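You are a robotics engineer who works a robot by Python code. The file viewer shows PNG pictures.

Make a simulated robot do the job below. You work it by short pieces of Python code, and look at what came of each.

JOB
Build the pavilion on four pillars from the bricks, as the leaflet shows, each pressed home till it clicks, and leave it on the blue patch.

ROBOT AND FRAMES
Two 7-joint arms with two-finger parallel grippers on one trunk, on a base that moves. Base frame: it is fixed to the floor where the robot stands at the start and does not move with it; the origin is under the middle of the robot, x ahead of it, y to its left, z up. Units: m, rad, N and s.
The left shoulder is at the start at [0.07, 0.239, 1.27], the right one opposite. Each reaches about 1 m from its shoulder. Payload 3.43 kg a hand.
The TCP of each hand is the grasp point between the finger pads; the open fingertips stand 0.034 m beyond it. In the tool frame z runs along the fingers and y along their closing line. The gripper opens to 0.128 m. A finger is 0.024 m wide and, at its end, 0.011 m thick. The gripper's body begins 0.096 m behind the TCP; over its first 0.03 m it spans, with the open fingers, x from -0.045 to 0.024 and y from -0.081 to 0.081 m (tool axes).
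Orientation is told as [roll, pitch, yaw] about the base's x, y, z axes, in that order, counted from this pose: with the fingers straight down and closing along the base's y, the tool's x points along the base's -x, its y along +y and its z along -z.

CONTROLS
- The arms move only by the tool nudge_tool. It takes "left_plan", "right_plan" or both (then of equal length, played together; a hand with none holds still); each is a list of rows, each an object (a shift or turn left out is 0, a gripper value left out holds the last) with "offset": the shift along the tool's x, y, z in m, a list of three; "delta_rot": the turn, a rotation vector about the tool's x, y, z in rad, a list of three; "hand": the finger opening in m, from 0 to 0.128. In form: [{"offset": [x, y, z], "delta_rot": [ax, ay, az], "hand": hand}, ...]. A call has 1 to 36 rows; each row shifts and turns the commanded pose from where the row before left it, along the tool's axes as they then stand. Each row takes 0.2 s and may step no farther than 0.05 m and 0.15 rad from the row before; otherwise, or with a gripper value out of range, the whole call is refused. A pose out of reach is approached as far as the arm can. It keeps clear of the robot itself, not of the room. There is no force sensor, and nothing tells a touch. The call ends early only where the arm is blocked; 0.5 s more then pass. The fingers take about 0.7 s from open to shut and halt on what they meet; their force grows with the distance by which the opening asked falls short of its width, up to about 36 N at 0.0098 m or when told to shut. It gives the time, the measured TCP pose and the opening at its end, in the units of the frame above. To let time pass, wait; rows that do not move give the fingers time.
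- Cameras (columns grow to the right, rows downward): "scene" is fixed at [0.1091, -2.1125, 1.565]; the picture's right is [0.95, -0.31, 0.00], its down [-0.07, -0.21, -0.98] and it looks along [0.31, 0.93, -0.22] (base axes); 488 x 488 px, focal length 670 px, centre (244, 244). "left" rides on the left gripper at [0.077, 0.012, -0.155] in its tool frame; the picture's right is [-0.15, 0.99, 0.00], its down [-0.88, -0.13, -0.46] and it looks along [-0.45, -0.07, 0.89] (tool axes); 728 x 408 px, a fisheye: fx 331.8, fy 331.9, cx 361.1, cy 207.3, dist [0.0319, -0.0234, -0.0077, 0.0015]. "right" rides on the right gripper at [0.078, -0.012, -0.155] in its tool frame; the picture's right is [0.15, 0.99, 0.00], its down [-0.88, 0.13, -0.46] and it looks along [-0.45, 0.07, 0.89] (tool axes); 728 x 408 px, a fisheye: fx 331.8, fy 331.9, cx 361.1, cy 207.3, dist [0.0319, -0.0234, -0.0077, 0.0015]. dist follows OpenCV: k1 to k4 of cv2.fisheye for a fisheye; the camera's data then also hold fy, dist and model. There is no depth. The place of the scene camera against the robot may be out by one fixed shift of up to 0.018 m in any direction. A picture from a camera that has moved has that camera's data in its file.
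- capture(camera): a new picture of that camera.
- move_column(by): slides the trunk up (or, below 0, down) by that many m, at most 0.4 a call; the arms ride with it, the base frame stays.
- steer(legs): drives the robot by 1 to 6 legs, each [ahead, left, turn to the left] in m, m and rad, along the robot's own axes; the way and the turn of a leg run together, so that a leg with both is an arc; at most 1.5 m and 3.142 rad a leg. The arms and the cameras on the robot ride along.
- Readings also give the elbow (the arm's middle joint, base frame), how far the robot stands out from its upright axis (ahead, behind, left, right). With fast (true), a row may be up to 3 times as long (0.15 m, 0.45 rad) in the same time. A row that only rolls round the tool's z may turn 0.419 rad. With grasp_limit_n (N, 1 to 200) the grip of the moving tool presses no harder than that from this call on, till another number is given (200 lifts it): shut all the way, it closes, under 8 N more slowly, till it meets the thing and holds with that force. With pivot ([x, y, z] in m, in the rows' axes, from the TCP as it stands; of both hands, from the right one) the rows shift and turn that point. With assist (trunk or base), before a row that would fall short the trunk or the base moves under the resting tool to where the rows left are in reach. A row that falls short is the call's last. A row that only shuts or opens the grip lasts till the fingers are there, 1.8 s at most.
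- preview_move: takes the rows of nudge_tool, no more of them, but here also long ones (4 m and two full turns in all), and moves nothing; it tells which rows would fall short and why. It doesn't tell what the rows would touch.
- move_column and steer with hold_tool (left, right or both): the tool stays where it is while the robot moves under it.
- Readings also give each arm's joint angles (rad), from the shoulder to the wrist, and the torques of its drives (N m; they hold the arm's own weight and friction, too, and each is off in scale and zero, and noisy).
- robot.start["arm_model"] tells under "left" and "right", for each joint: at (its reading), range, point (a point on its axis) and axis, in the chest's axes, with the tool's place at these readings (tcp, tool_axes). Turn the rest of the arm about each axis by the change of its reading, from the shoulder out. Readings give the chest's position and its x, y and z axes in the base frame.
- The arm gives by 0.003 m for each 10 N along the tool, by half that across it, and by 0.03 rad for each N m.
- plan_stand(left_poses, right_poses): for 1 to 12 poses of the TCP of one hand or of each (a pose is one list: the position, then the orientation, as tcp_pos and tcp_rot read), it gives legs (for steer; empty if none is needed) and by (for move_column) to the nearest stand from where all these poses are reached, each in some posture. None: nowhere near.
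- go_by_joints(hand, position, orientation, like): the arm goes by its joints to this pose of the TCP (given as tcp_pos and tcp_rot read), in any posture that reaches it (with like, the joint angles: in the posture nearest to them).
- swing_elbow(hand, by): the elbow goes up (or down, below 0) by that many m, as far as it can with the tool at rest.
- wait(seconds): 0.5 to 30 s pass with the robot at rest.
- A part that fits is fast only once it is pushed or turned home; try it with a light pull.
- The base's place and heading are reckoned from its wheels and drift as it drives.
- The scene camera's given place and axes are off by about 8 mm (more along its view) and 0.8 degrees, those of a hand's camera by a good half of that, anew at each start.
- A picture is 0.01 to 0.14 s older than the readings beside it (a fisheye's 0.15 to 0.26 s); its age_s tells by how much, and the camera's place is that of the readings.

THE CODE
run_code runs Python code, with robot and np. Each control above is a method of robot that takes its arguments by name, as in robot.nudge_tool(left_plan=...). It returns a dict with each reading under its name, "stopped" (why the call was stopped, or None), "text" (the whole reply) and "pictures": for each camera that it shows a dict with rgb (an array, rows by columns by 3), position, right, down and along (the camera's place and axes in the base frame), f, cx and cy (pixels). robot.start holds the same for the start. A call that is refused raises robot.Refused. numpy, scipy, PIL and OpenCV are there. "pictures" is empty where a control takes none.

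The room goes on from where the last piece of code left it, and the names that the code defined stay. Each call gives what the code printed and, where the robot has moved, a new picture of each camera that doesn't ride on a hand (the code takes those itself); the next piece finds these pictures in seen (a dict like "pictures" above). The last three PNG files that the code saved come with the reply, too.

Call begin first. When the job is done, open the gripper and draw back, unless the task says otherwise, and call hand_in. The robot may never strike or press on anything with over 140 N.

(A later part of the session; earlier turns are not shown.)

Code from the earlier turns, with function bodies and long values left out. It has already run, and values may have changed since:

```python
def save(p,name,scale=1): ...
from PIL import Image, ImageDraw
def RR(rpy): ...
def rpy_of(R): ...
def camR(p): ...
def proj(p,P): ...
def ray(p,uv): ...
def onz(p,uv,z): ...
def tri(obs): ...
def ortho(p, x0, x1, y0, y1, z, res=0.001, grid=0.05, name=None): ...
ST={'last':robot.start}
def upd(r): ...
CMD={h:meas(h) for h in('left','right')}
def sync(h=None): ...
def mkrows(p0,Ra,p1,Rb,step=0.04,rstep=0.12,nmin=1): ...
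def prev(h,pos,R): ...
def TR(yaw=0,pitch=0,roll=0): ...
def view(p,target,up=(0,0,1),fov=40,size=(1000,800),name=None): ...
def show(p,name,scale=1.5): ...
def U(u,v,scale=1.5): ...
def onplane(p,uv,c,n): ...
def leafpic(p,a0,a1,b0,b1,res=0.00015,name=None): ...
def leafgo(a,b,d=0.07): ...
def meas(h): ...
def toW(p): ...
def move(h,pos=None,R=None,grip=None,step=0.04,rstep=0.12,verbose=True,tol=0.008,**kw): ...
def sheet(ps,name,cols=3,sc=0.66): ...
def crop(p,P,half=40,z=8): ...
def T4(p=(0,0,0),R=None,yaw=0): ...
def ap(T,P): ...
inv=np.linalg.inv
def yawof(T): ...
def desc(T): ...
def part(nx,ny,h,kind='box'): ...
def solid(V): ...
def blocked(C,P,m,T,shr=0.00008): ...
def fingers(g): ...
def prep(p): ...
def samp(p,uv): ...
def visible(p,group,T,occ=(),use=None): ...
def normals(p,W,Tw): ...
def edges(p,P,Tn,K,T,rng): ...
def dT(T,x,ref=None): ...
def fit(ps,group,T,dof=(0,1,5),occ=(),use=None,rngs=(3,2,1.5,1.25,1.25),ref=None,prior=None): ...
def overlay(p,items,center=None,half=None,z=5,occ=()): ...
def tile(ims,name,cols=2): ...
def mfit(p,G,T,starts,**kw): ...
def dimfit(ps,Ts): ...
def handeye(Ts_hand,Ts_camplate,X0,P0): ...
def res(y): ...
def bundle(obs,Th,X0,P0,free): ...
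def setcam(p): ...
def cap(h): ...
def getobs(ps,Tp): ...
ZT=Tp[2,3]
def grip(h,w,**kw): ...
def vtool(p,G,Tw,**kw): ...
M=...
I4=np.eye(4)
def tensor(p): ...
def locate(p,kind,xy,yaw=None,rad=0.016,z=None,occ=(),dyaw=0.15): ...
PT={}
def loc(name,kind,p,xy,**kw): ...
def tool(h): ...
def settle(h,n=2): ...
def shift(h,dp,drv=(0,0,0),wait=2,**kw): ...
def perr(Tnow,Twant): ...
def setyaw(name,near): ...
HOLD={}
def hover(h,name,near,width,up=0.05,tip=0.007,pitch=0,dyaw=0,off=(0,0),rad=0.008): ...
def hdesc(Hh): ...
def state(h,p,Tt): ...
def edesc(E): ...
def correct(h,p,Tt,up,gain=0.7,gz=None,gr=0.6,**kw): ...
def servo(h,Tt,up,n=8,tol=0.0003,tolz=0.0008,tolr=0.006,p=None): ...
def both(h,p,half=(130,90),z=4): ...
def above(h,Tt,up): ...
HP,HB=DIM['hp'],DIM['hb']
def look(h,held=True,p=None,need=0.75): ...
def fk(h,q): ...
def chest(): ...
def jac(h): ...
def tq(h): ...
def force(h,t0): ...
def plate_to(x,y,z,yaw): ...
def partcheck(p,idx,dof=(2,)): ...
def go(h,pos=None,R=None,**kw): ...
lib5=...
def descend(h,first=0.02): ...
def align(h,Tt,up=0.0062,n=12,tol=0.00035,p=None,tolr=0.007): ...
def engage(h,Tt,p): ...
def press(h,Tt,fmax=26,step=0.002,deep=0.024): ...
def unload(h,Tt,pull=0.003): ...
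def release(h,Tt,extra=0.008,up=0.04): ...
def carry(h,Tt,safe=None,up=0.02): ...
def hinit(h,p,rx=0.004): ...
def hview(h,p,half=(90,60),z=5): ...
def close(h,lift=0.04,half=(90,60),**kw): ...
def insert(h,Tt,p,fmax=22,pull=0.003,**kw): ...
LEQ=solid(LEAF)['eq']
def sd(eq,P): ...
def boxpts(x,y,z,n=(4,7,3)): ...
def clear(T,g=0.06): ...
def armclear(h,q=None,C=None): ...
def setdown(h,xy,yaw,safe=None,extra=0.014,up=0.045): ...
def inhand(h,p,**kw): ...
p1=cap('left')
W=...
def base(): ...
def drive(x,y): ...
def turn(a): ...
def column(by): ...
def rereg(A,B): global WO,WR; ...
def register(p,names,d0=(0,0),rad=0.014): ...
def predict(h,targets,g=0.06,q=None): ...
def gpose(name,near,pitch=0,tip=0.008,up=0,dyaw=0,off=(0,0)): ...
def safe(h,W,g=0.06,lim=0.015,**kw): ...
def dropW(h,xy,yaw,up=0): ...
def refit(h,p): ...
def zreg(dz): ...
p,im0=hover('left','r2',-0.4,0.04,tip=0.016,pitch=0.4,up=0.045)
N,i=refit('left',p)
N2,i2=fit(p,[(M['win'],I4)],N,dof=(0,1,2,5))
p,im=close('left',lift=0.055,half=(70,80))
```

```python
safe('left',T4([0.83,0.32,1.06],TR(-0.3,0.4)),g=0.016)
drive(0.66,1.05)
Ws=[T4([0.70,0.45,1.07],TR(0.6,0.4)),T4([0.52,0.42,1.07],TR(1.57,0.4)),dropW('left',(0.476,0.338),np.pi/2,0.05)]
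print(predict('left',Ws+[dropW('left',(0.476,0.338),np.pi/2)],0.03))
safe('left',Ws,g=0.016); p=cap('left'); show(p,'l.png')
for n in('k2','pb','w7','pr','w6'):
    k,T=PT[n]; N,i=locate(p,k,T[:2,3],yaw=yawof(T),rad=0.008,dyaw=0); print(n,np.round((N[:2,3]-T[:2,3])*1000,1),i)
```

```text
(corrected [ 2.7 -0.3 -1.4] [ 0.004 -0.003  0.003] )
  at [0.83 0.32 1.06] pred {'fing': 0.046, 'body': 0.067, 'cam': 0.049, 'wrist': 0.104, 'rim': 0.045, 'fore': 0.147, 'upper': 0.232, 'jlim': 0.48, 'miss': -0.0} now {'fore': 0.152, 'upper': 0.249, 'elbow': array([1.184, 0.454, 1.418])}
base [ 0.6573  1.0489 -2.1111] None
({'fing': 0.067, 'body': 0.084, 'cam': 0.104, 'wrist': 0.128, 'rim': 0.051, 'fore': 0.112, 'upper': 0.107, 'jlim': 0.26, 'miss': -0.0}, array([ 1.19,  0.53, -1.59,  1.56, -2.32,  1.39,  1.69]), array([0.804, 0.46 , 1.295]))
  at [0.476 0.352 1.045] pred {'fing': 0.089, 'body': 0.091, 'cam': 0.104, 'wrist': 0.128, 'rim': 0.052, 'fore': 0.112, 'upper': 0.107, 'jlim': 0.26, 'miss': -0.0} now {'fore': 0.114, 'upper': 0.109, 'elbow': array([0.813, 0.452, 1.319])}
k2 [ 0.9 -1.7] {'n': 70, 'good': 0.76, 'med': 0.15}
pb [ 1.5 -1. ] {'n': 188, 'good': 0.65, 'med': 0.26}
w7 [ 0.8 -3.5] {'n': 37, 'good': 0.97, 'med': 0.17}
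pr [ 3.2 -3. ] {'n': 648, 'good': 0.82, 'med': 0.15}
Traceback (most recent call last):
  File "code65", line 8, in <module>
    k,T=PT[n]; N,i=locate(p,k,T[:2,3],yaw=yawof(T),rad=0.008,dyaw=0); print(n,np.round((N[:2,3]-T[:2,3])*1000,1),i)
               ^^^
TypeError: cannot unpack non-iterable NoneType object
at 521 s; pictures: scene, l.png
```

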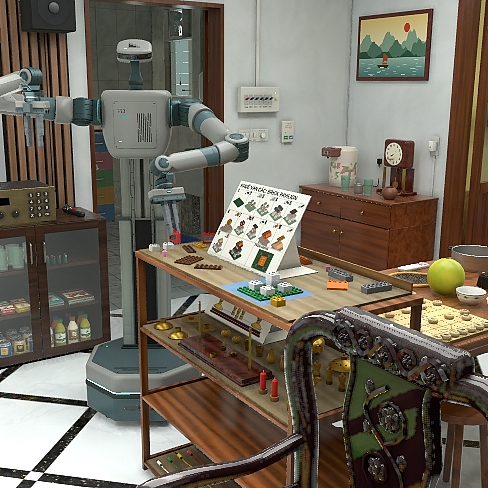

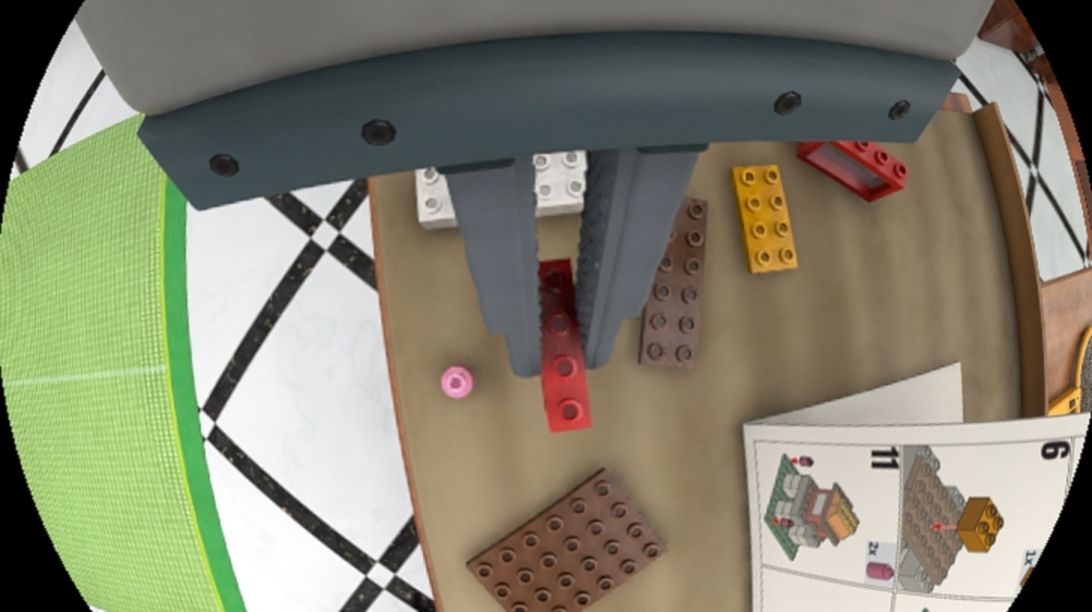

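```python
def setdown(h,xy,yaw,safe=None,extra=0.014,up=0.045):
    H=HOLD[h]; Tw=T4([xy[0],xy[1],ZT],yaw=yaw); W=Tw@inv(H['H']); z=max(W[2,3]+0.02,CMD[h][0][2]) if safe is None else safe
    if z>CMD[h][0][2]+0.002: move(h,np.r_[CMD[h][0][:2],z],verbose=False)
    move(h,np.r_[W[:2,3],z],W[:3,:3],verbose=False); go(h,W[:3,3]+[0,0,0.007],W[:3,:3],step=0.02)
    p=cap(h); zz=(p['Ttool'][2,3]+p['tcp'][0][2])/2; t0=tq(h); shift(h,[0,0,W[2,3]-zz-0.0005],step=0.004); F=force(h,t0)
    for _ in range(3):
        if F[2]>3: break
        shift(h,[0,0,-0.001]); F=force(h,t0)
    p=cap(h); Tn=p['Ttool']@H['H']; print('  set',desc(Tn),np.round(F,1))
    grip(h,min(0.128,ST['last'][h+'_grip_width']+extra)); settle(h); shift(h,[0,0,up],wait=3); p=cap(h); k=H['kind']
    T,i=locate(p,k,Tn[:2,3],yaw=yawof(Tn),rad=0.006,dyaw=0 if k=='round' else 0.1); PT[H['name']]=(k,T); print('  lies',desc(T),i); HOLD.pop(h)
    return p
p=setdown('left',(0.476,0.338),np.pi/2,up=0.07); show(p,'l.png')
safe('left',[T4([0.55,0.44,1.10],TR(1.2,0.3)),T4([0.80,0.50,1.12],TR(0,0.3)),T4([0.81,0.56,1.15],TR(0,0.4))],grip=0.085)
drive(0.70,0.87); print(CMD['left'][0],clear(tool('left')))
```

```text
(corrected [ 3.1 -0.7  1.1] [-0.002 -0.002  0.005] )
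  set xyz mm [478.89 337.5  947.52] rpy deg [-0.39  0.87 90.35] [-0.1 -0.3  8.6]
  lies xyz mm [478.   338.74 943.85] rpy deg [ 0.    0.   90.76] {'n': 334, 'good': 0.61, 'med': 0.26}
  at [0.81 0.56 1.15] pred {'fing': 0.076, 'body': 0.101, 'cam': 0.116, 'wrist': 0.144, 'rim': 0.106, 'fore': 0.11, 'upper': 0.105, 'jlim': 0.03, 'miss': -0.0} now {'fore': 0.245, 'upper': 0.374, 'elbow': array([1.213, 0.678, 1.448])}
base [ 0.6987  0.8658 -2.1091] None
[0.8536 0.3846 1.1526] {'fing': 0.086, 'body': 0.134, 'cam': 0.102, 'wrist': 0.155, 'rim': 0.143}
at 539 s; pictures: scene, l.png
```

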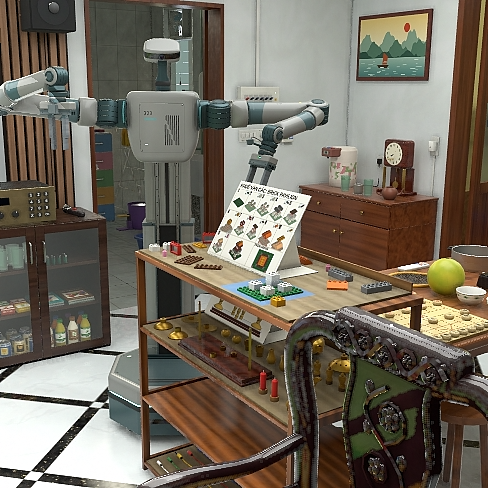

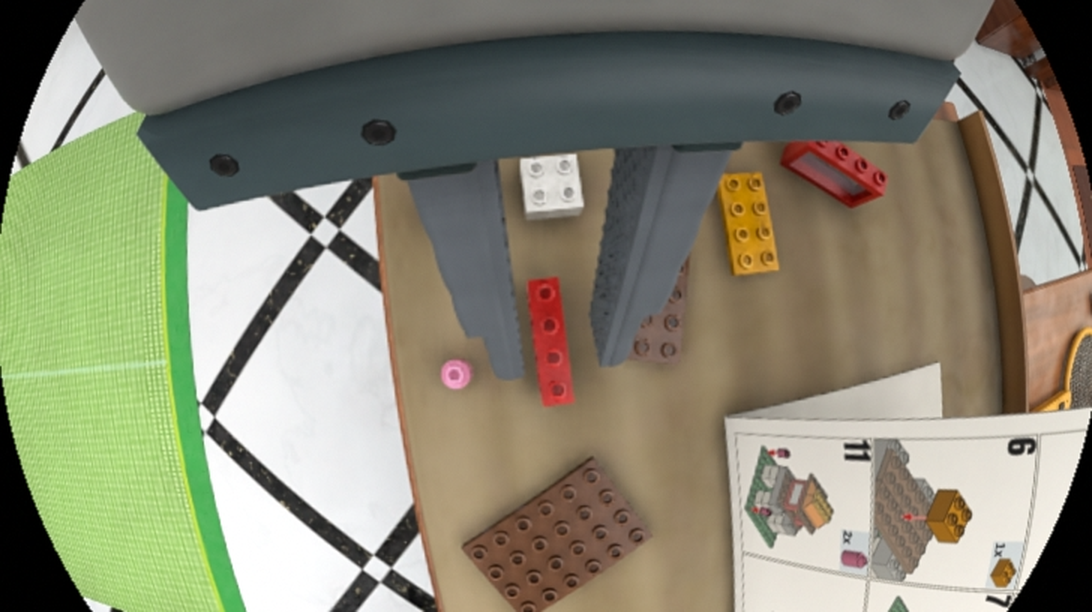

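```python
go('left',[0.84,0.34,1.18],TR(0,0.4)); column(-0.10)
go('left',[0.83,0.25,1.07],TR(0,0.4)); p=cap('left'); show(p,'l.png'); print(armclear('left'),clear(p['Ttool'],0.085))
for n in('w8','s2'):
    k,T=PT[n]; N,i=locate(p,k,T[:2,3],yaw=yawof(T),rad=0.012,dyaw=0.05); print(n,np.round((N[:2,3]-T[:2,3])*1000,1),i)
print('leaf base corner',onz(p,U(*((np.array([727,407])-proj(p,[0.765,0.279,ZT])+.5)*1.5-.5)),ZT),(np.array([727,407])-proj(p,[0.765,0.279,ZT])+.5)*1.5-.5)
for nm,near,pit,tip in(('s2',0,0.4,0.002),('s2',0,0.5,0.002)):
    print(nm,near,pit,predict('left',[gpose(nm,near,pit,up=0.06,tip=tip),gpose(nm,near,pit,tip=tip)],g=0.08))
W=gpose('s2',0,0.42,tip=0.002); prev('left',W[:3,3],W[:3,:3])
```

```text
[0.6457, 0.8618, 1.3362] None
{'fore': 0.154, 'upper': 0.235, 'elbow': array([1.211, 0.427, 1.33 ])} {'fing': 0.05, 'body': 0.099, 'cam': 0.056, 'wrist': 0.12, 'rim': 0.059}
Traceback (most recent call last):
  File "code67", line 5, in <module>
    k,T=PT[n]; N,i=locate(p,k,T[:2,3],yaw=yawof(T),rad=0.012,dyaw=0.05); print(n,np.round((N[:2,3]-T[:2,3])*1000,1),i)
               ^^^
TypeError: cannot unpack non-iterable NoneType object
at 544 s; pictures: scene, l.png
```

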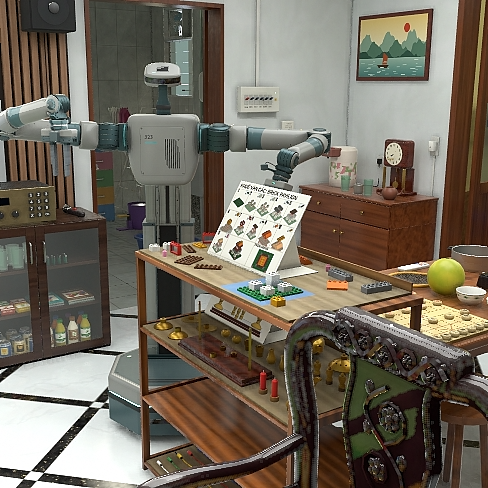

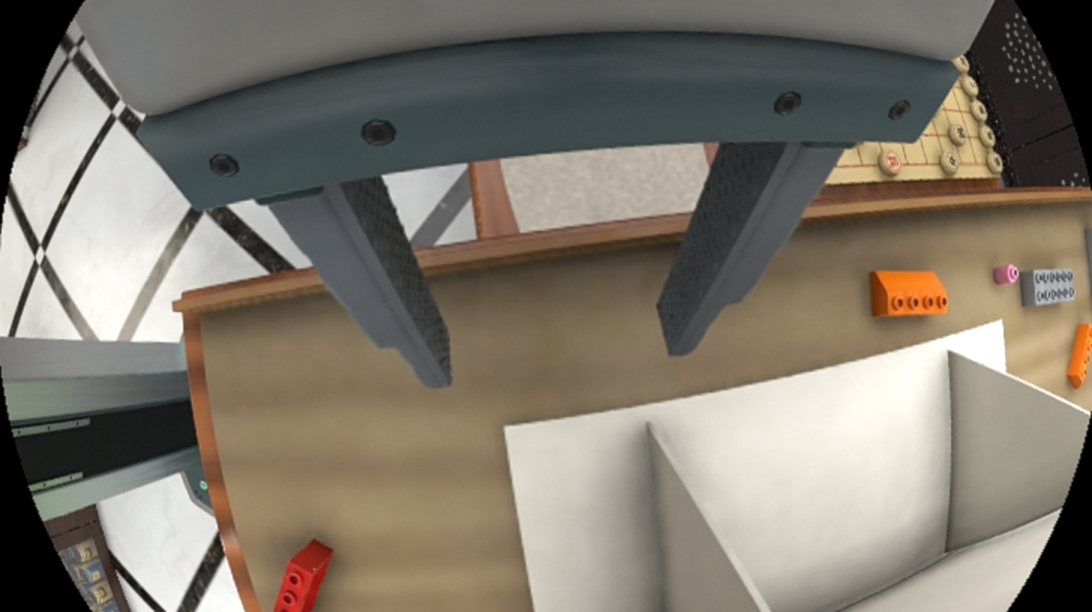

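```python
print(onz(p,U(504,427),ZT+0.001),onz(p,U(1002,320),ZT+0.001))
k,T=PT['s2']; N,i=locate(p,k,T[:2,3],yaw=yawof(T),rad=0.012,dyaw=0.05); print(np.round((N[:2,3]-T[:2,3])*1000,1),i); PT['s2']=(k,N)
for nm,near,pit,tip in(('s2',0,0.4,0.002),('s2',0,0.5,0.002)):
    print(nm,near,pit,predict('left',[gpose(nm,near,pit,up=0.06,tip=tip),gpose(nm,near,pit,tip=tip)],g=0.08))
W=gpose('s2',0,0.42,tip=0.002); r=prev('left',W[:3,3],W[:3,:3])
```

```text
[0.7705 0.2827 0.9449] [ 0.7753 -0.143   0.9449]
[ 5.7 -1.7] {'n': 420, 'good': 0.78, 'med': 0.3}
s2 0 0.4 ({'fing': 0.028, 'body': 0.073, 'cam': 0.037, 'wrist': 0.1, 'rim': 0.02, 'fore': 0.136, 'upper': 0.163, 'jlim': 0.44, 'miss': -0.0}, array([ 1.29,  0.97, -1.47,  0.86, -1.21,  1.27, -1.36]), array([1.023, 0.292, 1.267]))
s2 0 0.5 ({'fing': 0.029, 'body': 0.086, 'cam': 0.056, 'wrist': 0.118, 'rim': 0.018, 'fore': 0.155, 'upper': 0.164, 'jlim': 0.44, 'miss': -0.0}, array([ 1.26,  0.98, -1.45,  0.8 , -1.09,  1.27, -1.46]), array([1.027, 0.294, 1.261]))
every row is in reach
at 544 s; pictures: scene
```

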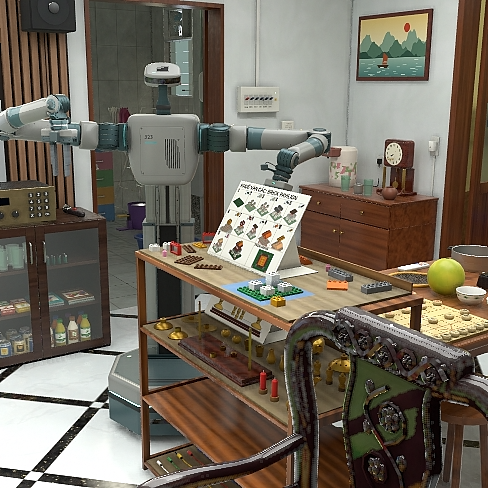

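```python
rereg([[0.7705,0.2827],[0.7753,-0.143]],[[0.7655,0.283],[0.7713,-0.1425]])
PT['s2'][1][0,3]-=0.0045
safe('left',gpose('s2',0,0.45,up=0.06,tip=0.002,off=(-0.002,0)),g=0.085)
p,im0=hover('left','s2',0,0.084,tip=0.002,pitch=0.45,up=0.045,off=(-0.002,0)); print(armclear('left'),clear(p['Ttool'],0.084))
p=descend('left'); print(armclear('left'),clear(p['Ttool'],0.084)); p,im=close('left',lift=0.05); tile([im0,im],'a.png',2)
```

```text
reg xyz mm [-4.33 -1.42  0.  ] rpy deg [0.   0.   0.13] res mm [[-0.0, 0.1], [0.0, -0.1]]
  at [ 0.823 -0.012  1.042] pred {'fing': 0.028, 'body': 0.08, 'cam': 0.047, 'wrist': 0.109, 'rim': 0.04, 'fore': 0.148, 'upper': 0.164, 'jlim': 0.44, 'miss': -0.0} now {'fore': 0.15, 'upper': 0.164, 'elbow': array([1.042, 0.297, 1.292])}
s2 xyz mm [808.91  -8.66 943.85] rpy deg [ 0.  0. -6.] {'n': 366, 'good': 0.86, 'med': 0.26}
{'fore': 0.147, 'upper': 0.164, 'elbow': array([1.038, 0.297, 1.285])} {'fing': 0.025, 'body': 0.077, 'cam': 0.044, 'wrist': 0.106, 'rim': 0.04}
  down err mm [ 0.2 -0.4 -0.1] [-0.   0.1 -0. ] {'n': 366, 'good': 0.89, 'med': 0.25}
{'fore': 0.143, 'upper': 0.164, 'elbow': array([1.032, 0.297, 1.265])} {'fing': 0.022, 'body': 0.074, 'cam': 0.04, 'wrist': 0.102, 'rim': 0.02}
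  shut 0.0625 xyz mm [-4.3   0.26 39.16] rot deg [  0.1  -25.58  -0.  ] {'n': 242, 'good': 0.92, 'med': 0.23} z over mat 1.0
  lifted 0.0625 xyz mm [-4.33  0.24 39.14] rot deg [  0.13 -25.64  -0.08] {'n': 304, 'good': 0.95, 'med': 0.19}
at 556 s; pictures: scene, a.png
```

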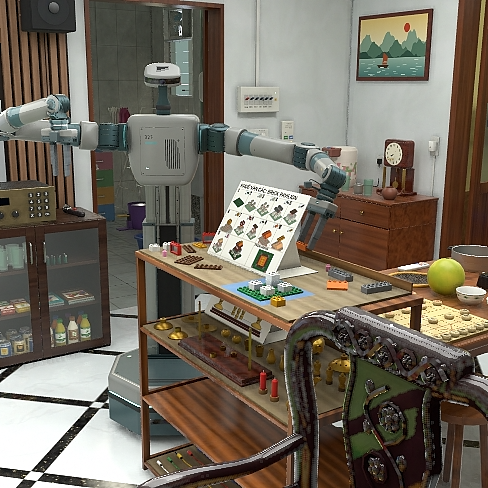

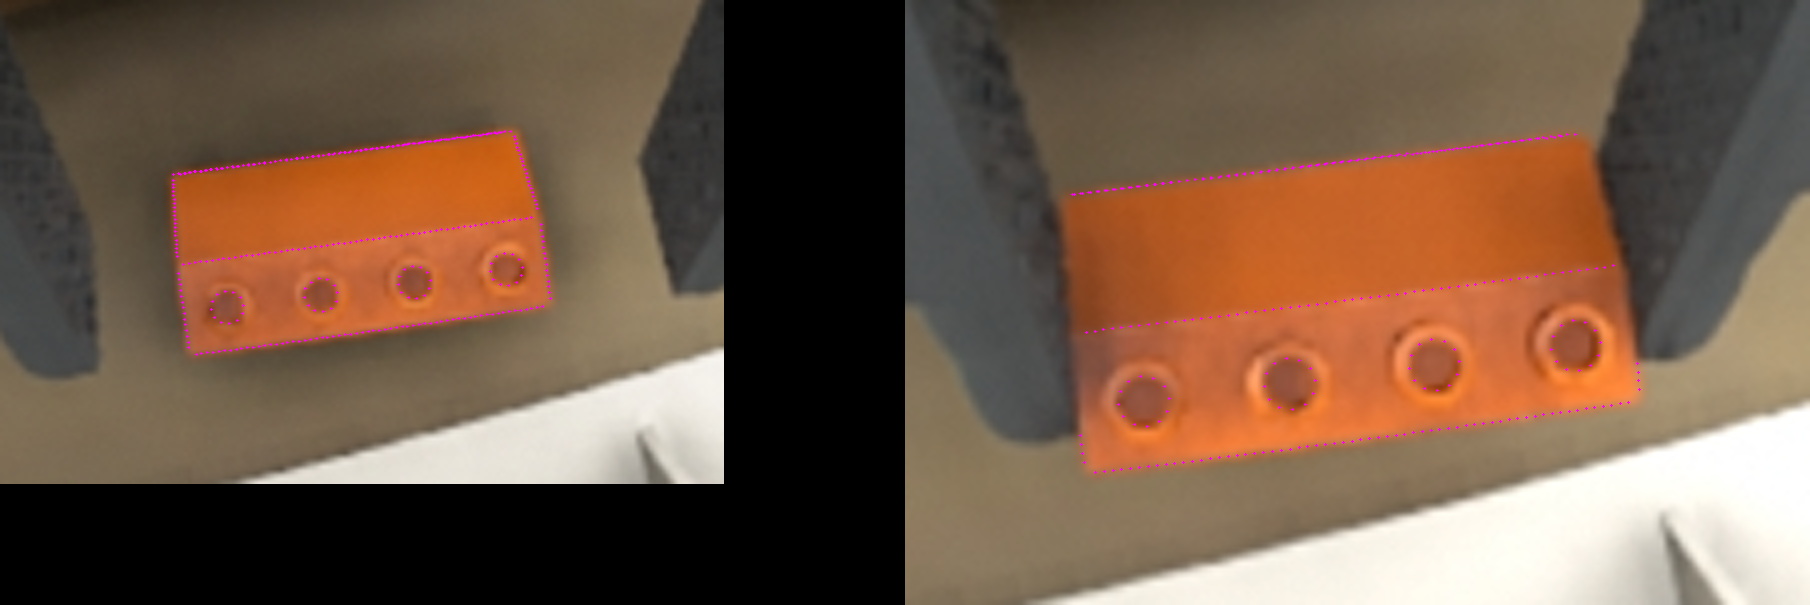

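```python
safe('left',T4([0.828,0.24,1.05],TR(0,0.45)),g=0.064)
drive(0.68,1.04)
safe('left',dropW('left',(0.755,0.405),0,0.05),g=0.064); p=cap('left')
k,T=PT['r1']; N,i=locate(p,k,T[:2,3],yaw=yawof(T),rad=0.01,dyaw=0); print(np.round((N[:2,3]-T[:2,3])*1000,1),i); assert np.abs(N[:2,3]-T[:2,3]).max()<0.009
p=setdown('left',(0.755,0.405),0,up=0.08); show(p,'l.png')
safe('left',T4([0.82,0.45,1.08],TR(0,0.2)),grip=0.05)
drive(0.68,0.90); print(CMD['left'][0],clear(tool('left')))
print(predict('left',[gpose('w8',0,0.15,up=0.06,tip=0.006,off=(-0.004,0)),gpose('w8',0,0.15,tip=0.006,off=(-0.004,0))],g=0.05))
```

```text
at [0.828 0.24  1.05 ] pred {'fing': 0.031, 'body': 0.082, 'cam': 0.048, 'wrist': 0.111, 'rim': 0.038, 'fore': 0.149, 'upper': 0.172, 'jlim': 0.45, 'miss': -0.0} now {'fore': 0.161, 'upper': 0.236, 'elbow': array([1.208, 0.43 , 1.327])}
base [ 0.6794  1.0409 -2.1067] None
  at [0.768 0.405 1.031] pred {'fing': 0.07, 'body': 0.041, 'cam': 0.092, 'wrist': 0.082, 'rim': 0.056, 'fore': 0.1, 'upper': 0.305, 'jlim': 0.45, 'miss': -0.0} now {'fore': 0.103, 'upper': 0.307, 'elbow': array([1.166, 0.565, 1.311])}
[-2.9  0.5] {'n': 383, 'good': 0.69, 'med': 0.26}
  set xyz mm [754.16 404.99 945.87] rpy deg [ 0.1   0.3  -0.12] [ 0.5 -0.1  3.8]
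  lies xyz mm [753.36 404.32 943.85] rpy deg [ 0.    0.   -0.07] {'n': 366, 'good': 0.85, 'med': 0.26}
  at [0.82 0.45 1.08] pred {'fing': 0.083, 'body': 0.052, 'cam': 0.104, 'wrist': 0.094, 'rim': 0.064, 'fore': 0.106, 'upper': 0.311, 'jlim': 0.3, 'miss': -0.0} now {'fore': 0.13, 'upper': 0.32, 'elbow': array([1.182, 0.583, 1.327])}
base [ 0.6793  0.9006 -2.1077] None
[0.8189 0.3103 1.0798] {'fing': 0.047, 'body': 0.071, 'cam': 0.018, 'wrist': 0.08, 'rim': 0.07}
({'fing': 0.051, 'body': 0.074, 'cam': 0.018, 'wrist': 0.083, 'rim': 0.004, 'fore': 0.104, 'upper': 0.207, 'jlim': 0.33, 'miss': -0.0}, array([ 1.22,  1.25, -1.43,  1.57, -1.58,  1.27, -0.75]), array([1.111, 0.381, 1.285]))
at 573 s; pictures: scene, l.png
```

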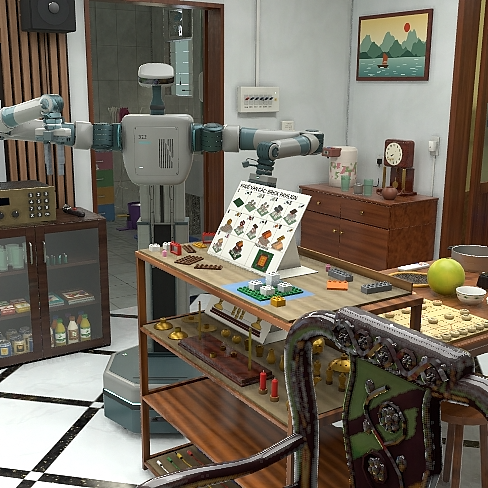

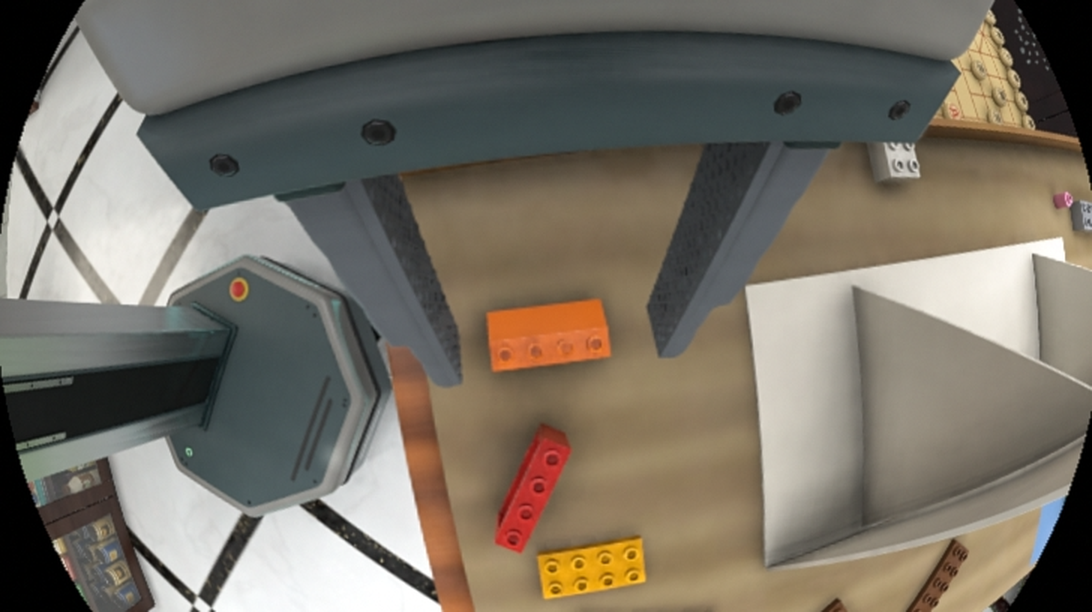

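```python
safe('left',[T4([0.845,0.29,1.06],TR(0,0.22)),gpose('w8',0,0.22,up=0.05,tip=0.005,off=(-0.007,0))],g=0.05)
p,im0=hover('left','w8',0,0.05,tip=0.005,pitch=0.22,up=0.045,off=(-0.007,0)); print(armclear('left'),clear(p['Ttool'],0.05)); show(p,'l.png'); tile([im0],'a.png',1)
```

```text
at [0.846 0.143 1.035] pred {'fing': 0.056, 'body': 0.081, 'cam': 0.025, 'wrist': 0.09, 'rim': 0.025, 'fore': 0.112, 'upper': 0.211, 'jlim': 0.32, 'miss': -0.0} now {'fore': 0.128, 'upper': 0.212, 'elbow': array([1.13 , 0.393, 1.3  ])}
w8 xyz mm [844.45 143.16 943.85] rpy deg [ 0.    0.   -0.47] {'n': 240, 'good': 0.72, 'med': 0.24}
{'fore': 0.129, 'upper': 0.212, 'elbow': array([1.13 , 0.393, 1.299])} {'fing': 0.064, 'body': 0.089, 'cam': 0.036, 'wrist': 0.1, 'rim': 0.021}
at 578 s; pictures: scene, l.png, a.png
```

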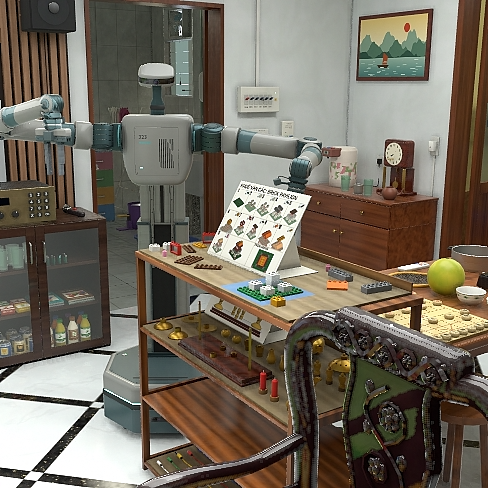

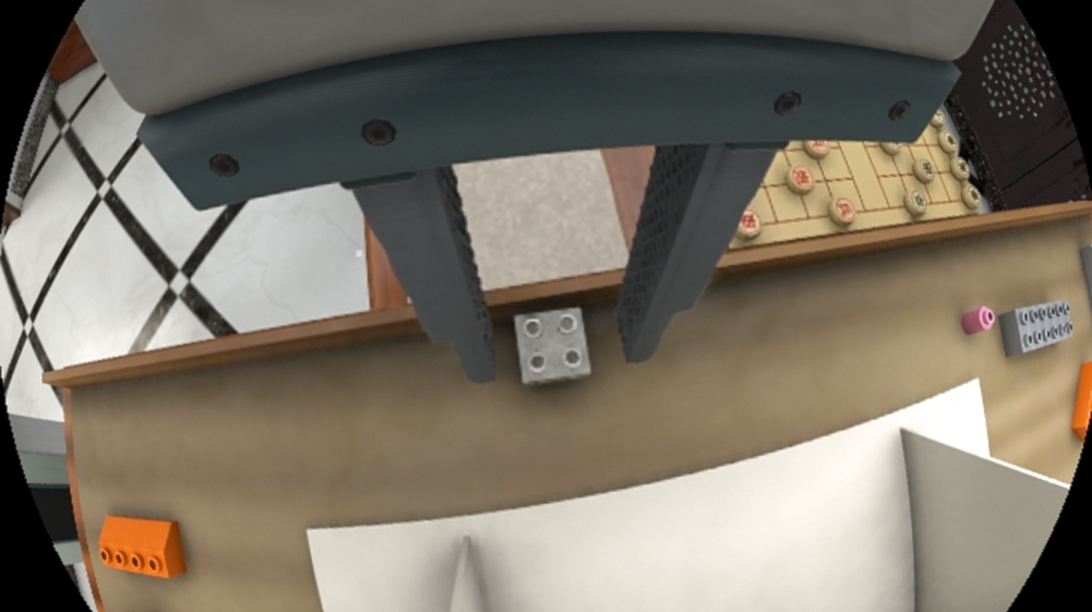

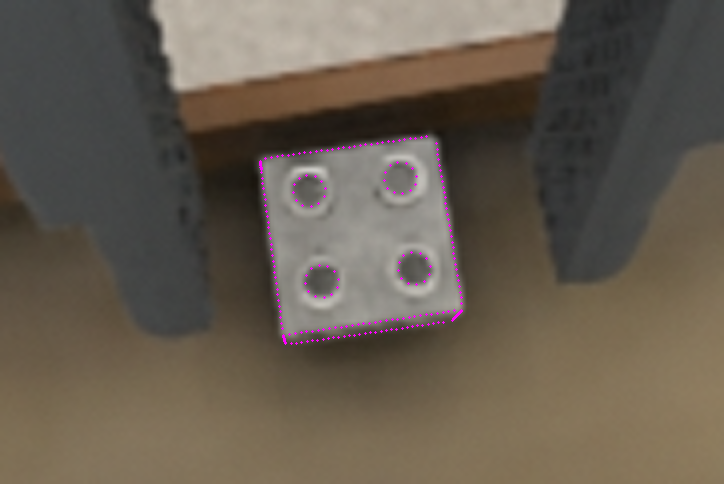

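```python
p=descend('left'); print(armclear('left'),clear(p['Ttool'],0.05)); p,im=close('left',lift=0.05); tile([im],'a.png',1)
safe('left',T4([0.845,0.25,1.05],TR(0,0.22)),g=0.032)
drive(0.66,1.08); column(0.10)
safe('left',[T4([0.75,0.50,1.25],TR(-0.9,0.1)),T4([0.66,0.52,1.32],TR(-1.8,0.0))],g=0.032)
print(CMD['right'][0])
```

```text
down err mm [-0.1  0.1 -0.5] [-0.3  0.  -0.5] {'n': 235, 'good': 0.8, 'med': 0.24}
{'fore': 0.122, 'upper': 0.21, 'elbow': array([1.124, 0.389, 1.289])} {'fing': 0.059, 'body': 0.085, 'cam': 0.031, 'wrist': 0.096, 'rim': 0.004}
  shut 0.0307 xyz mm [-8.57  0.1  39.35] rot deg [  0.12 -12.93  -0.18] {'n': 135, 'good': 0.87, 'med': 0.28} z over mat 1.5
  lifted 0.0307 xyz mm [-8.78  0.12 39.97] rot deg [  0.12 -12.62  -0.18] {'n': 136, 'good': 0.81, 'med': 0.31}
  at [0.845 0.25  1.05 ] pred {'fing': 0.068, 'body': 0.094, 'cam': 0.04, 'wrist': 0.104, 'rim': 0.031, 'fore': 0.127, 'upper': 0.215, 'jlim': 0.51, 'miss': -0.0} now {'fore': 0.131, 'upper': 0.237, 'elbow': array([1.179, 0.441, 1.32 ])}
base [ 0.6595  1.0767 -2.1107] None
[0.5622, 1.0559, 1.4322] None
  at [0.66 0.52 1.32] pred {'fing': 0.117, 'body': 0.079, 'cam': 0.125, 'wrist': 0.116, 'rim': 0.151, 'fore': 0.137, 'upper': 0.2, 'jlim': 0.13, 'miss': -0.0} now {'fore': 0.21, 'upper': 0.205, 'elbow': array([0.988, 0.498, 1.47 ])}
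[0.1347 0.9011 1.3495]
at 598 s; pictures: scene, a.png
```

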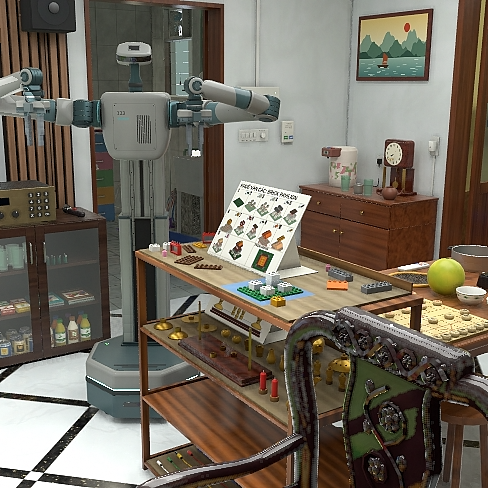

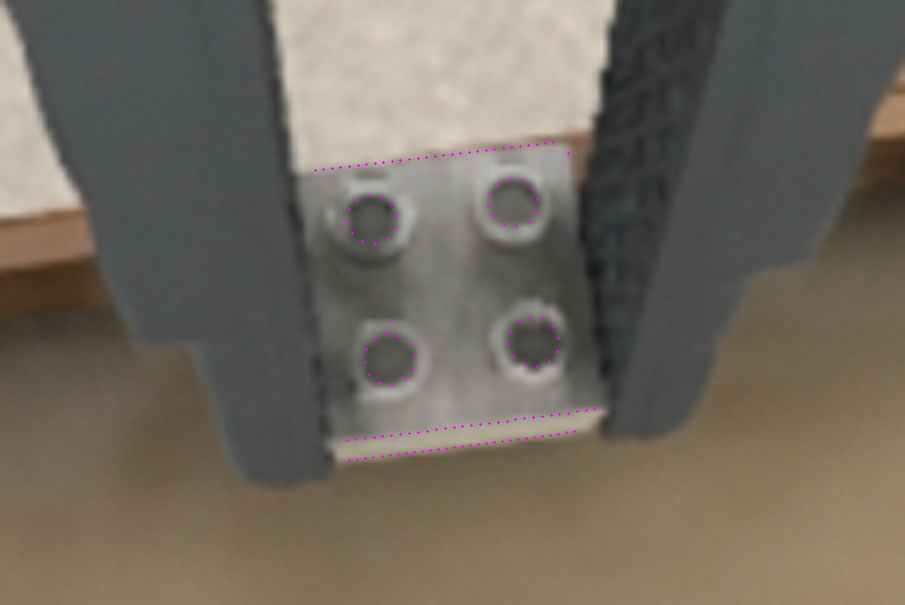

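```python
drive(0.64,1.0); turn(0.0); drive(-0.08,1.0); drive(-0.08,0.02)
print(CMD['left'][0],CMD['right'][0])
go('left',[0.50,0.33,1.22],TR(0.0)); p=cap('left'); show(p,'l.png')
im=ortho(p,0.35,0.85,-0.1,0.6,0.955,res=0.0007); d=ImageDraw.Draw(im)
for n,(k,T) in PT.items():
    u,v=(0.6-T[1,3])/0.0007,(0.85-T[0,3])/0.0007; d.ellipse([u-4,v-4,u+4,v+4],fill=(0,0,255)); d.text((u+6,v),n,fill=(0,0,255))
im.save('a.png')
```

```text
base [ 0.6384  1.0001 -2.1077] None
base [0.6389 0.9997 0.0433] None
base [-0.0789  0.9963  0.0483] None
base [-0.0726  0.0204  0.0453] None
[0.3919 0.3289 1.32  ] [ 0.3648 -0.32    1.3515]
at 617 s; pictures: scene, l.png, a.png
```

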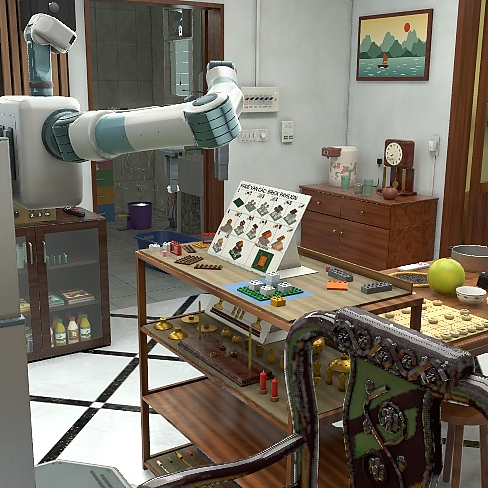

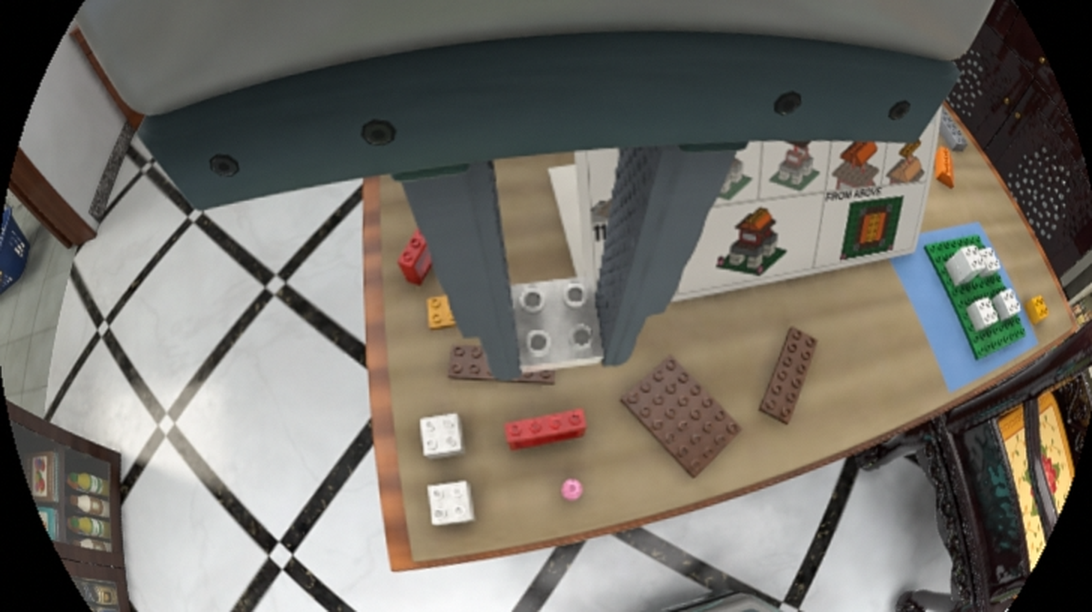

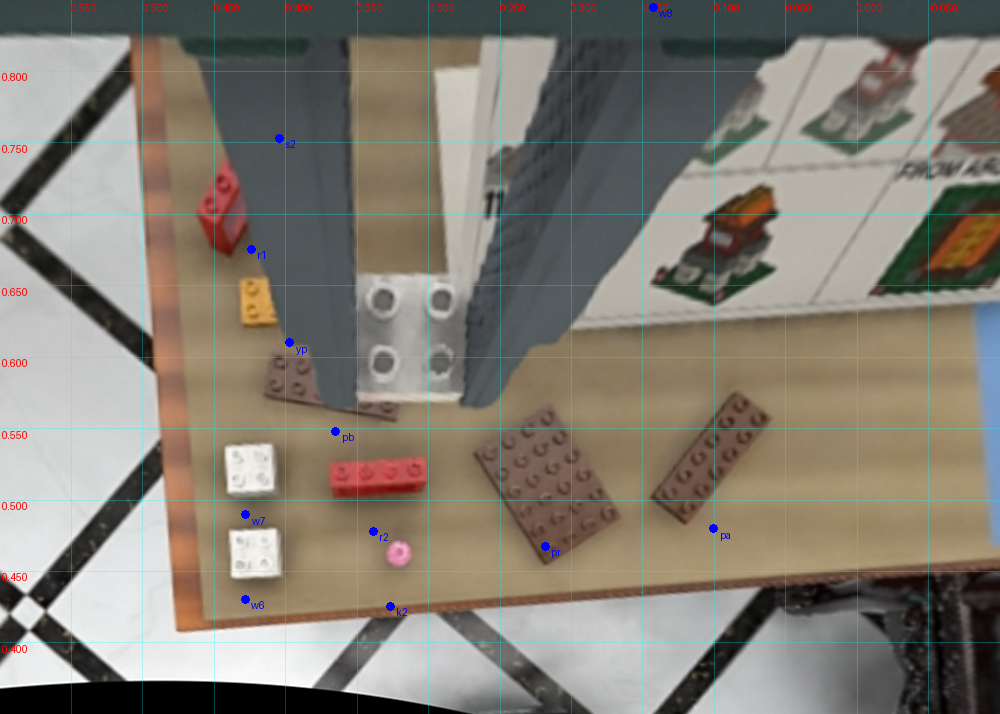

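```python
zreg(-0.0012)
rereg([[0.463,0.421],[0.529,0.102],[0.510,0.217]],[PT[n][1][:2,3] for n in('w6','pa','pr')])
p=cap('left'); register(p,['w6','w7','k2','pr','pa'],rad=0.008); print(base())
drive(0.0,0.0); column(-0.17)
print(CMD['left'][0],CMD['right'][0])
go('left',[0.49,0.28,1.10],TR(0.0)); p=cap('left'); register(p,['w6','w7','k2','pr','pa'],rad=0.01); print(base())
```

```text
reg xyz mm [-54.    30.08   0.  ] rpy deg [ 0.    0.   -3.13] res mm [[0.7, -3.1], [-0.1, 2.7], [-0.6, 0.5]]
w6 [-0.5 -3.6] {'n': 279, 'good': 0.73, 'med': 0.27}
w7 [-1.3 -3.4] {'n': 279, 'good': 0.76, 'med': 0.24}
k2 [-0.8 -1.3] {'n': 72, 'good': 0.81, 'med': 0.3}
pr [ 1.3 -2.1] {'n': 702, 'good': 0.62, 'med': 0.32}
pa [ 2.3 -1. ] {'n': 517, 'good': 0.72, 'med': 0.22}
reg xyz mm [-3.08  6.77  0.  ] rpy deg [ 0.    0.   -0.56] res mm [[0.5, -1.1], [-0.2, -1.4], [-0.7, 1.3], [0.3, 0.1], [0.1, 1.0]]
[-0.1279  0.0623 -0.0191]
base [ 0.0028  0.0054 -0.0141] None
[0.2609, -0.162, 1.259] None
[0.5893 0.2738 1.0512] [ 0.4141 -0.3655  1.181 ]
w6 [1.3 0.2] {'n': 242, 'good': 0.97, 'med': 0.15}
w7 [ 0.7 -0.1] {'n': 279, 'good': 0.85, 'med': 0.18}
k2 [0.1 2.4] {'n': 70, 'good': 0.77, 'med': 0.19}
pr [1.2 0.7] {'n': 682, 'good': 0.76, 'med': 0.22}
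pa [0.8 1. ] {'n': 515, 'good': 0.97, 'med': 0.14}
reg xyz mm [-0.65 -1.12  0.  ] rpy deg [0.   0.   0.03] res mm [[0.4, -0.7], [-0.2, -0.9], [-0.7, 1.5], [0.4, -0.2], [0.1, 0.2]]
[ 0.0022  0.0042 -0.0135]
at 623 s; pictures: scene
```

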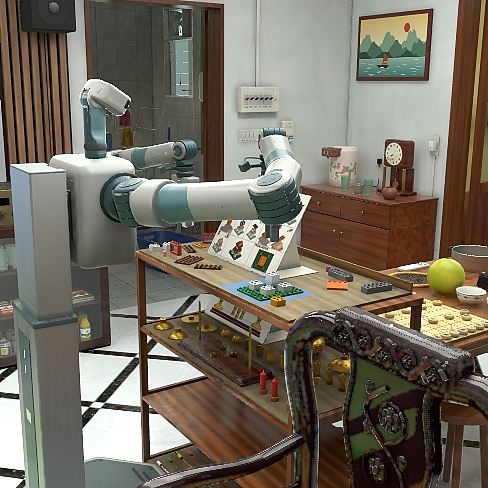

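```python
H=HOLD['left']; Tt_=T4([0.5893,0.2738,1.0512],TR(0.005)); print('model gap to leaflet',sd(LEQ,ap(Tt_@H['H'],M['b22']['V'])).min())
p=cap('left'); Hn,i=inhand('left',p); print(hdesc(H['H'])); print(hdesc(Hn),i)
go('left',[0.48,0.10,1.10],TR(0.0)); p=cap('left')
setcam(p1); a=ortho(p1,0.45,0.68,-0.2,0.35,ZT,res=0.0004,grid=0.02); b=ortho(p,0.45,0.68,-0.2,0.35,ZT,res=0.0004,grid=0.02)
tile([np.array(a),np.array(b)],'a.png',1)
```

```text
model gap to leaflet -0.0015059171520264217
xyz mm [-8.78  0.12 39.97] rot deg [  0.12 -12.62  -0.18]
xyz mm [-8.84  0.16 39.95] rot deg [  0.11 -12.59  -0.15] {'n': 136, 'good': 0.85, 'med': 0.24}
at 626 s; pictures: scene, a.png
```

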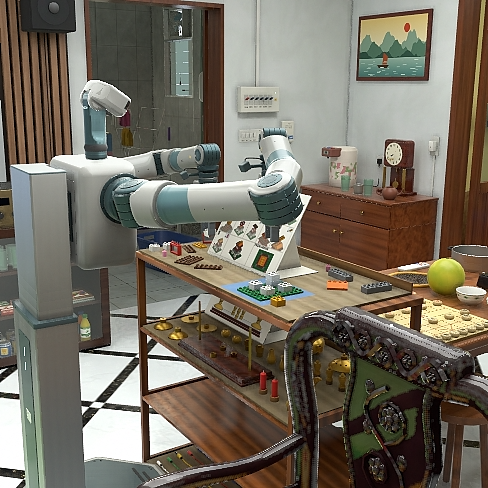

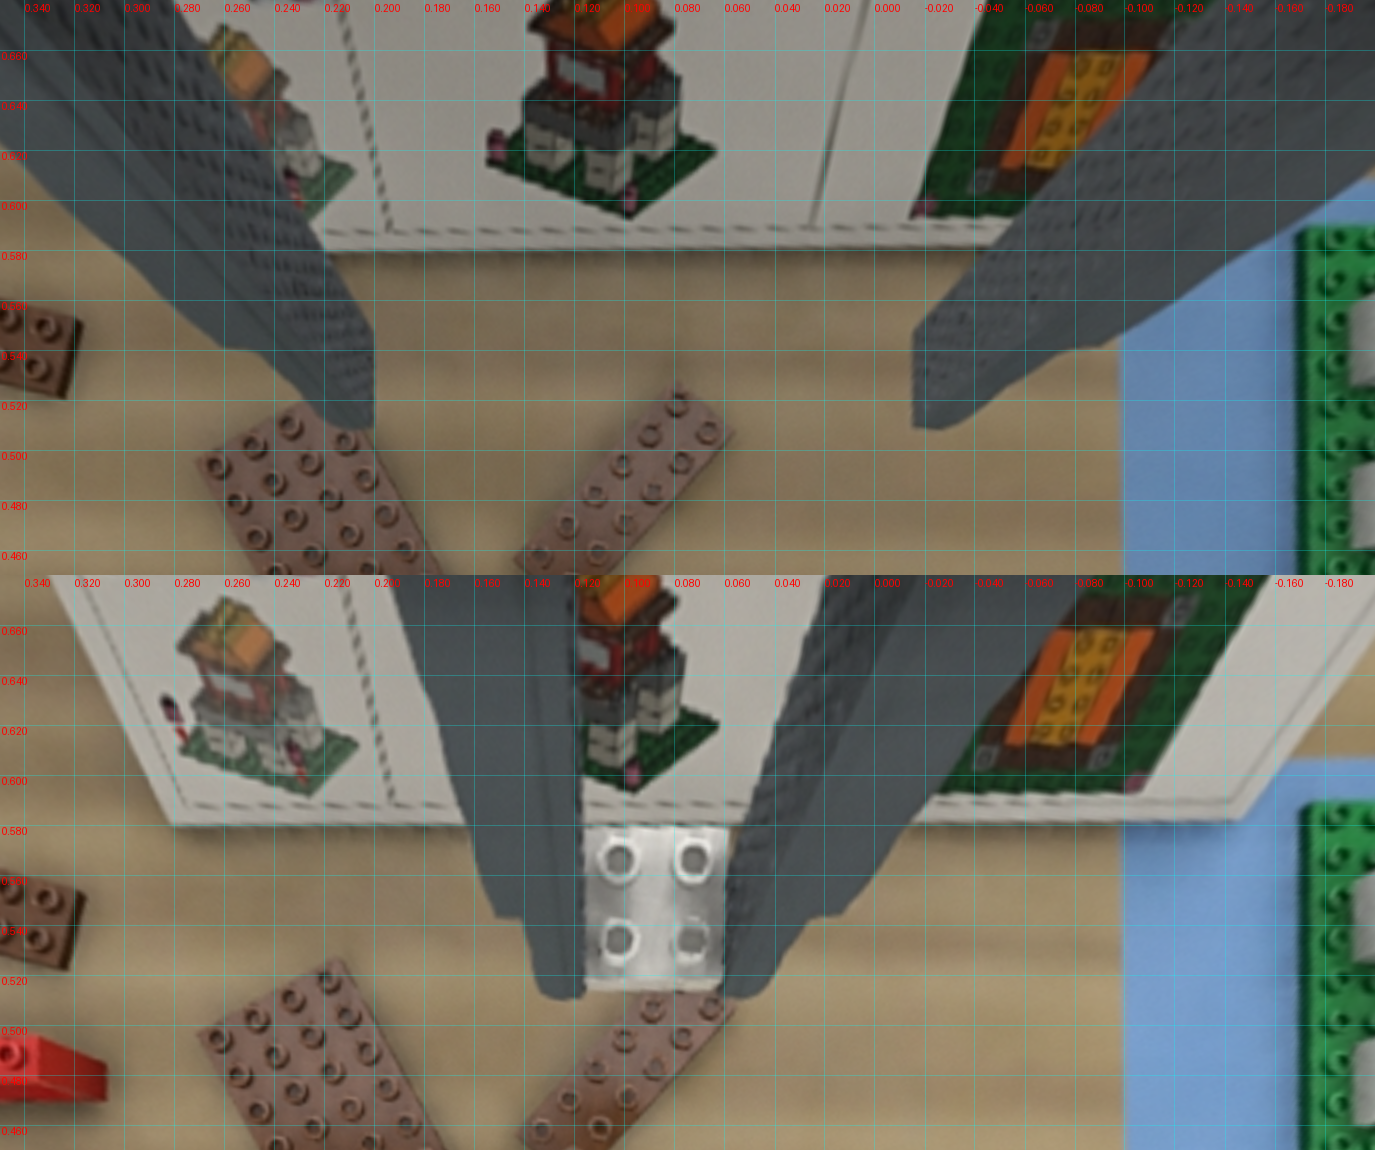

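```python
p=setdown('left',(0.48,-0.03),0,up=0.08)
go('left',[0.47,0.40,1.10],TR(0))
go('right',[0.48,-0.25,1.10],TR(0)); p=look('right',held=False); print(desc(p['TS']),p['info'])
go('right',[0.48,-0.05,1.08],TR(0))
p,im0=hover('right','w8',0,0.052,tip=0.008)
p=descend('right'); p,im=close('right')
Tt=T4([0.032,-0.032,HP+HB])
p=carry('right',Tt,safe=1.06,up=0.015)
p=align('right',Tt,p=p,up=0.0055); tile([im,both('right',p)],'a.png',1)
```

```text
set xyz mm [481.65 -31.87 941.18] rpy deg [-0.01 -0.14 -0.08] [-0.5 -0.3  2.8]
  lies xyz mm [479.69 -31.21 943.85] rpy deg [0.   0.   0.03] {'n': 243, 'good': 0.72, 'med': 0.22}
xyz mm [ 504.5  -234.63  943.9 ] rpy deg [-0.29  0.32 -0.01] {'n': 1818, 'good': 0.78, 'med': 0.24}
w8 xyz mm [481.18 -30.44 943.85] rpy deg [0.  0.  0.1] {'n': 234, 'good': 1.0, 'med': 0.17}
  down err mm [-0.1  0.4  0.5] [-0.1  0.2 -0.3] {'n': 231, 'good': 0.99, 'med': 0.17}
  shut 0.03 xyz mm [-0.9  -0.21 42.54] rot deg [-0.26 -0.16 -0.14] {'n': 171, 'good': 0.97, 'med': 0.19} z over mat 1.3
  lifted 0.03 xyz mm [-0.94 -0.21 42.67] rot deg [-0.26 -0.13 -0.08] {'n': 170, 'good': 0.87, 'med': 0.2}
  (corrected [-1.7  1.2  2.2] [-0.     0.001  0.002] )
  carried xyz mm [-1.03 -0.12 42.71] rot deg [-0.2  -0.18 -0.2 ] {'n': 170, 'good': 0.79, 'med': 0.21} d mm [-2.11 -0.55 14.65] deg [ 0.03 -0.11 -0.23] {'n': 1867, 'good': 0.88, 'med': 0.19}
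  aligned 4 d mm [0.05 0.21 4.58] deg [ 0.05 -0.05  0.27] {'n': 1840, 'good': 0.88, 'med': 0.19}
at 662 s; pictures: scene, a.png
```

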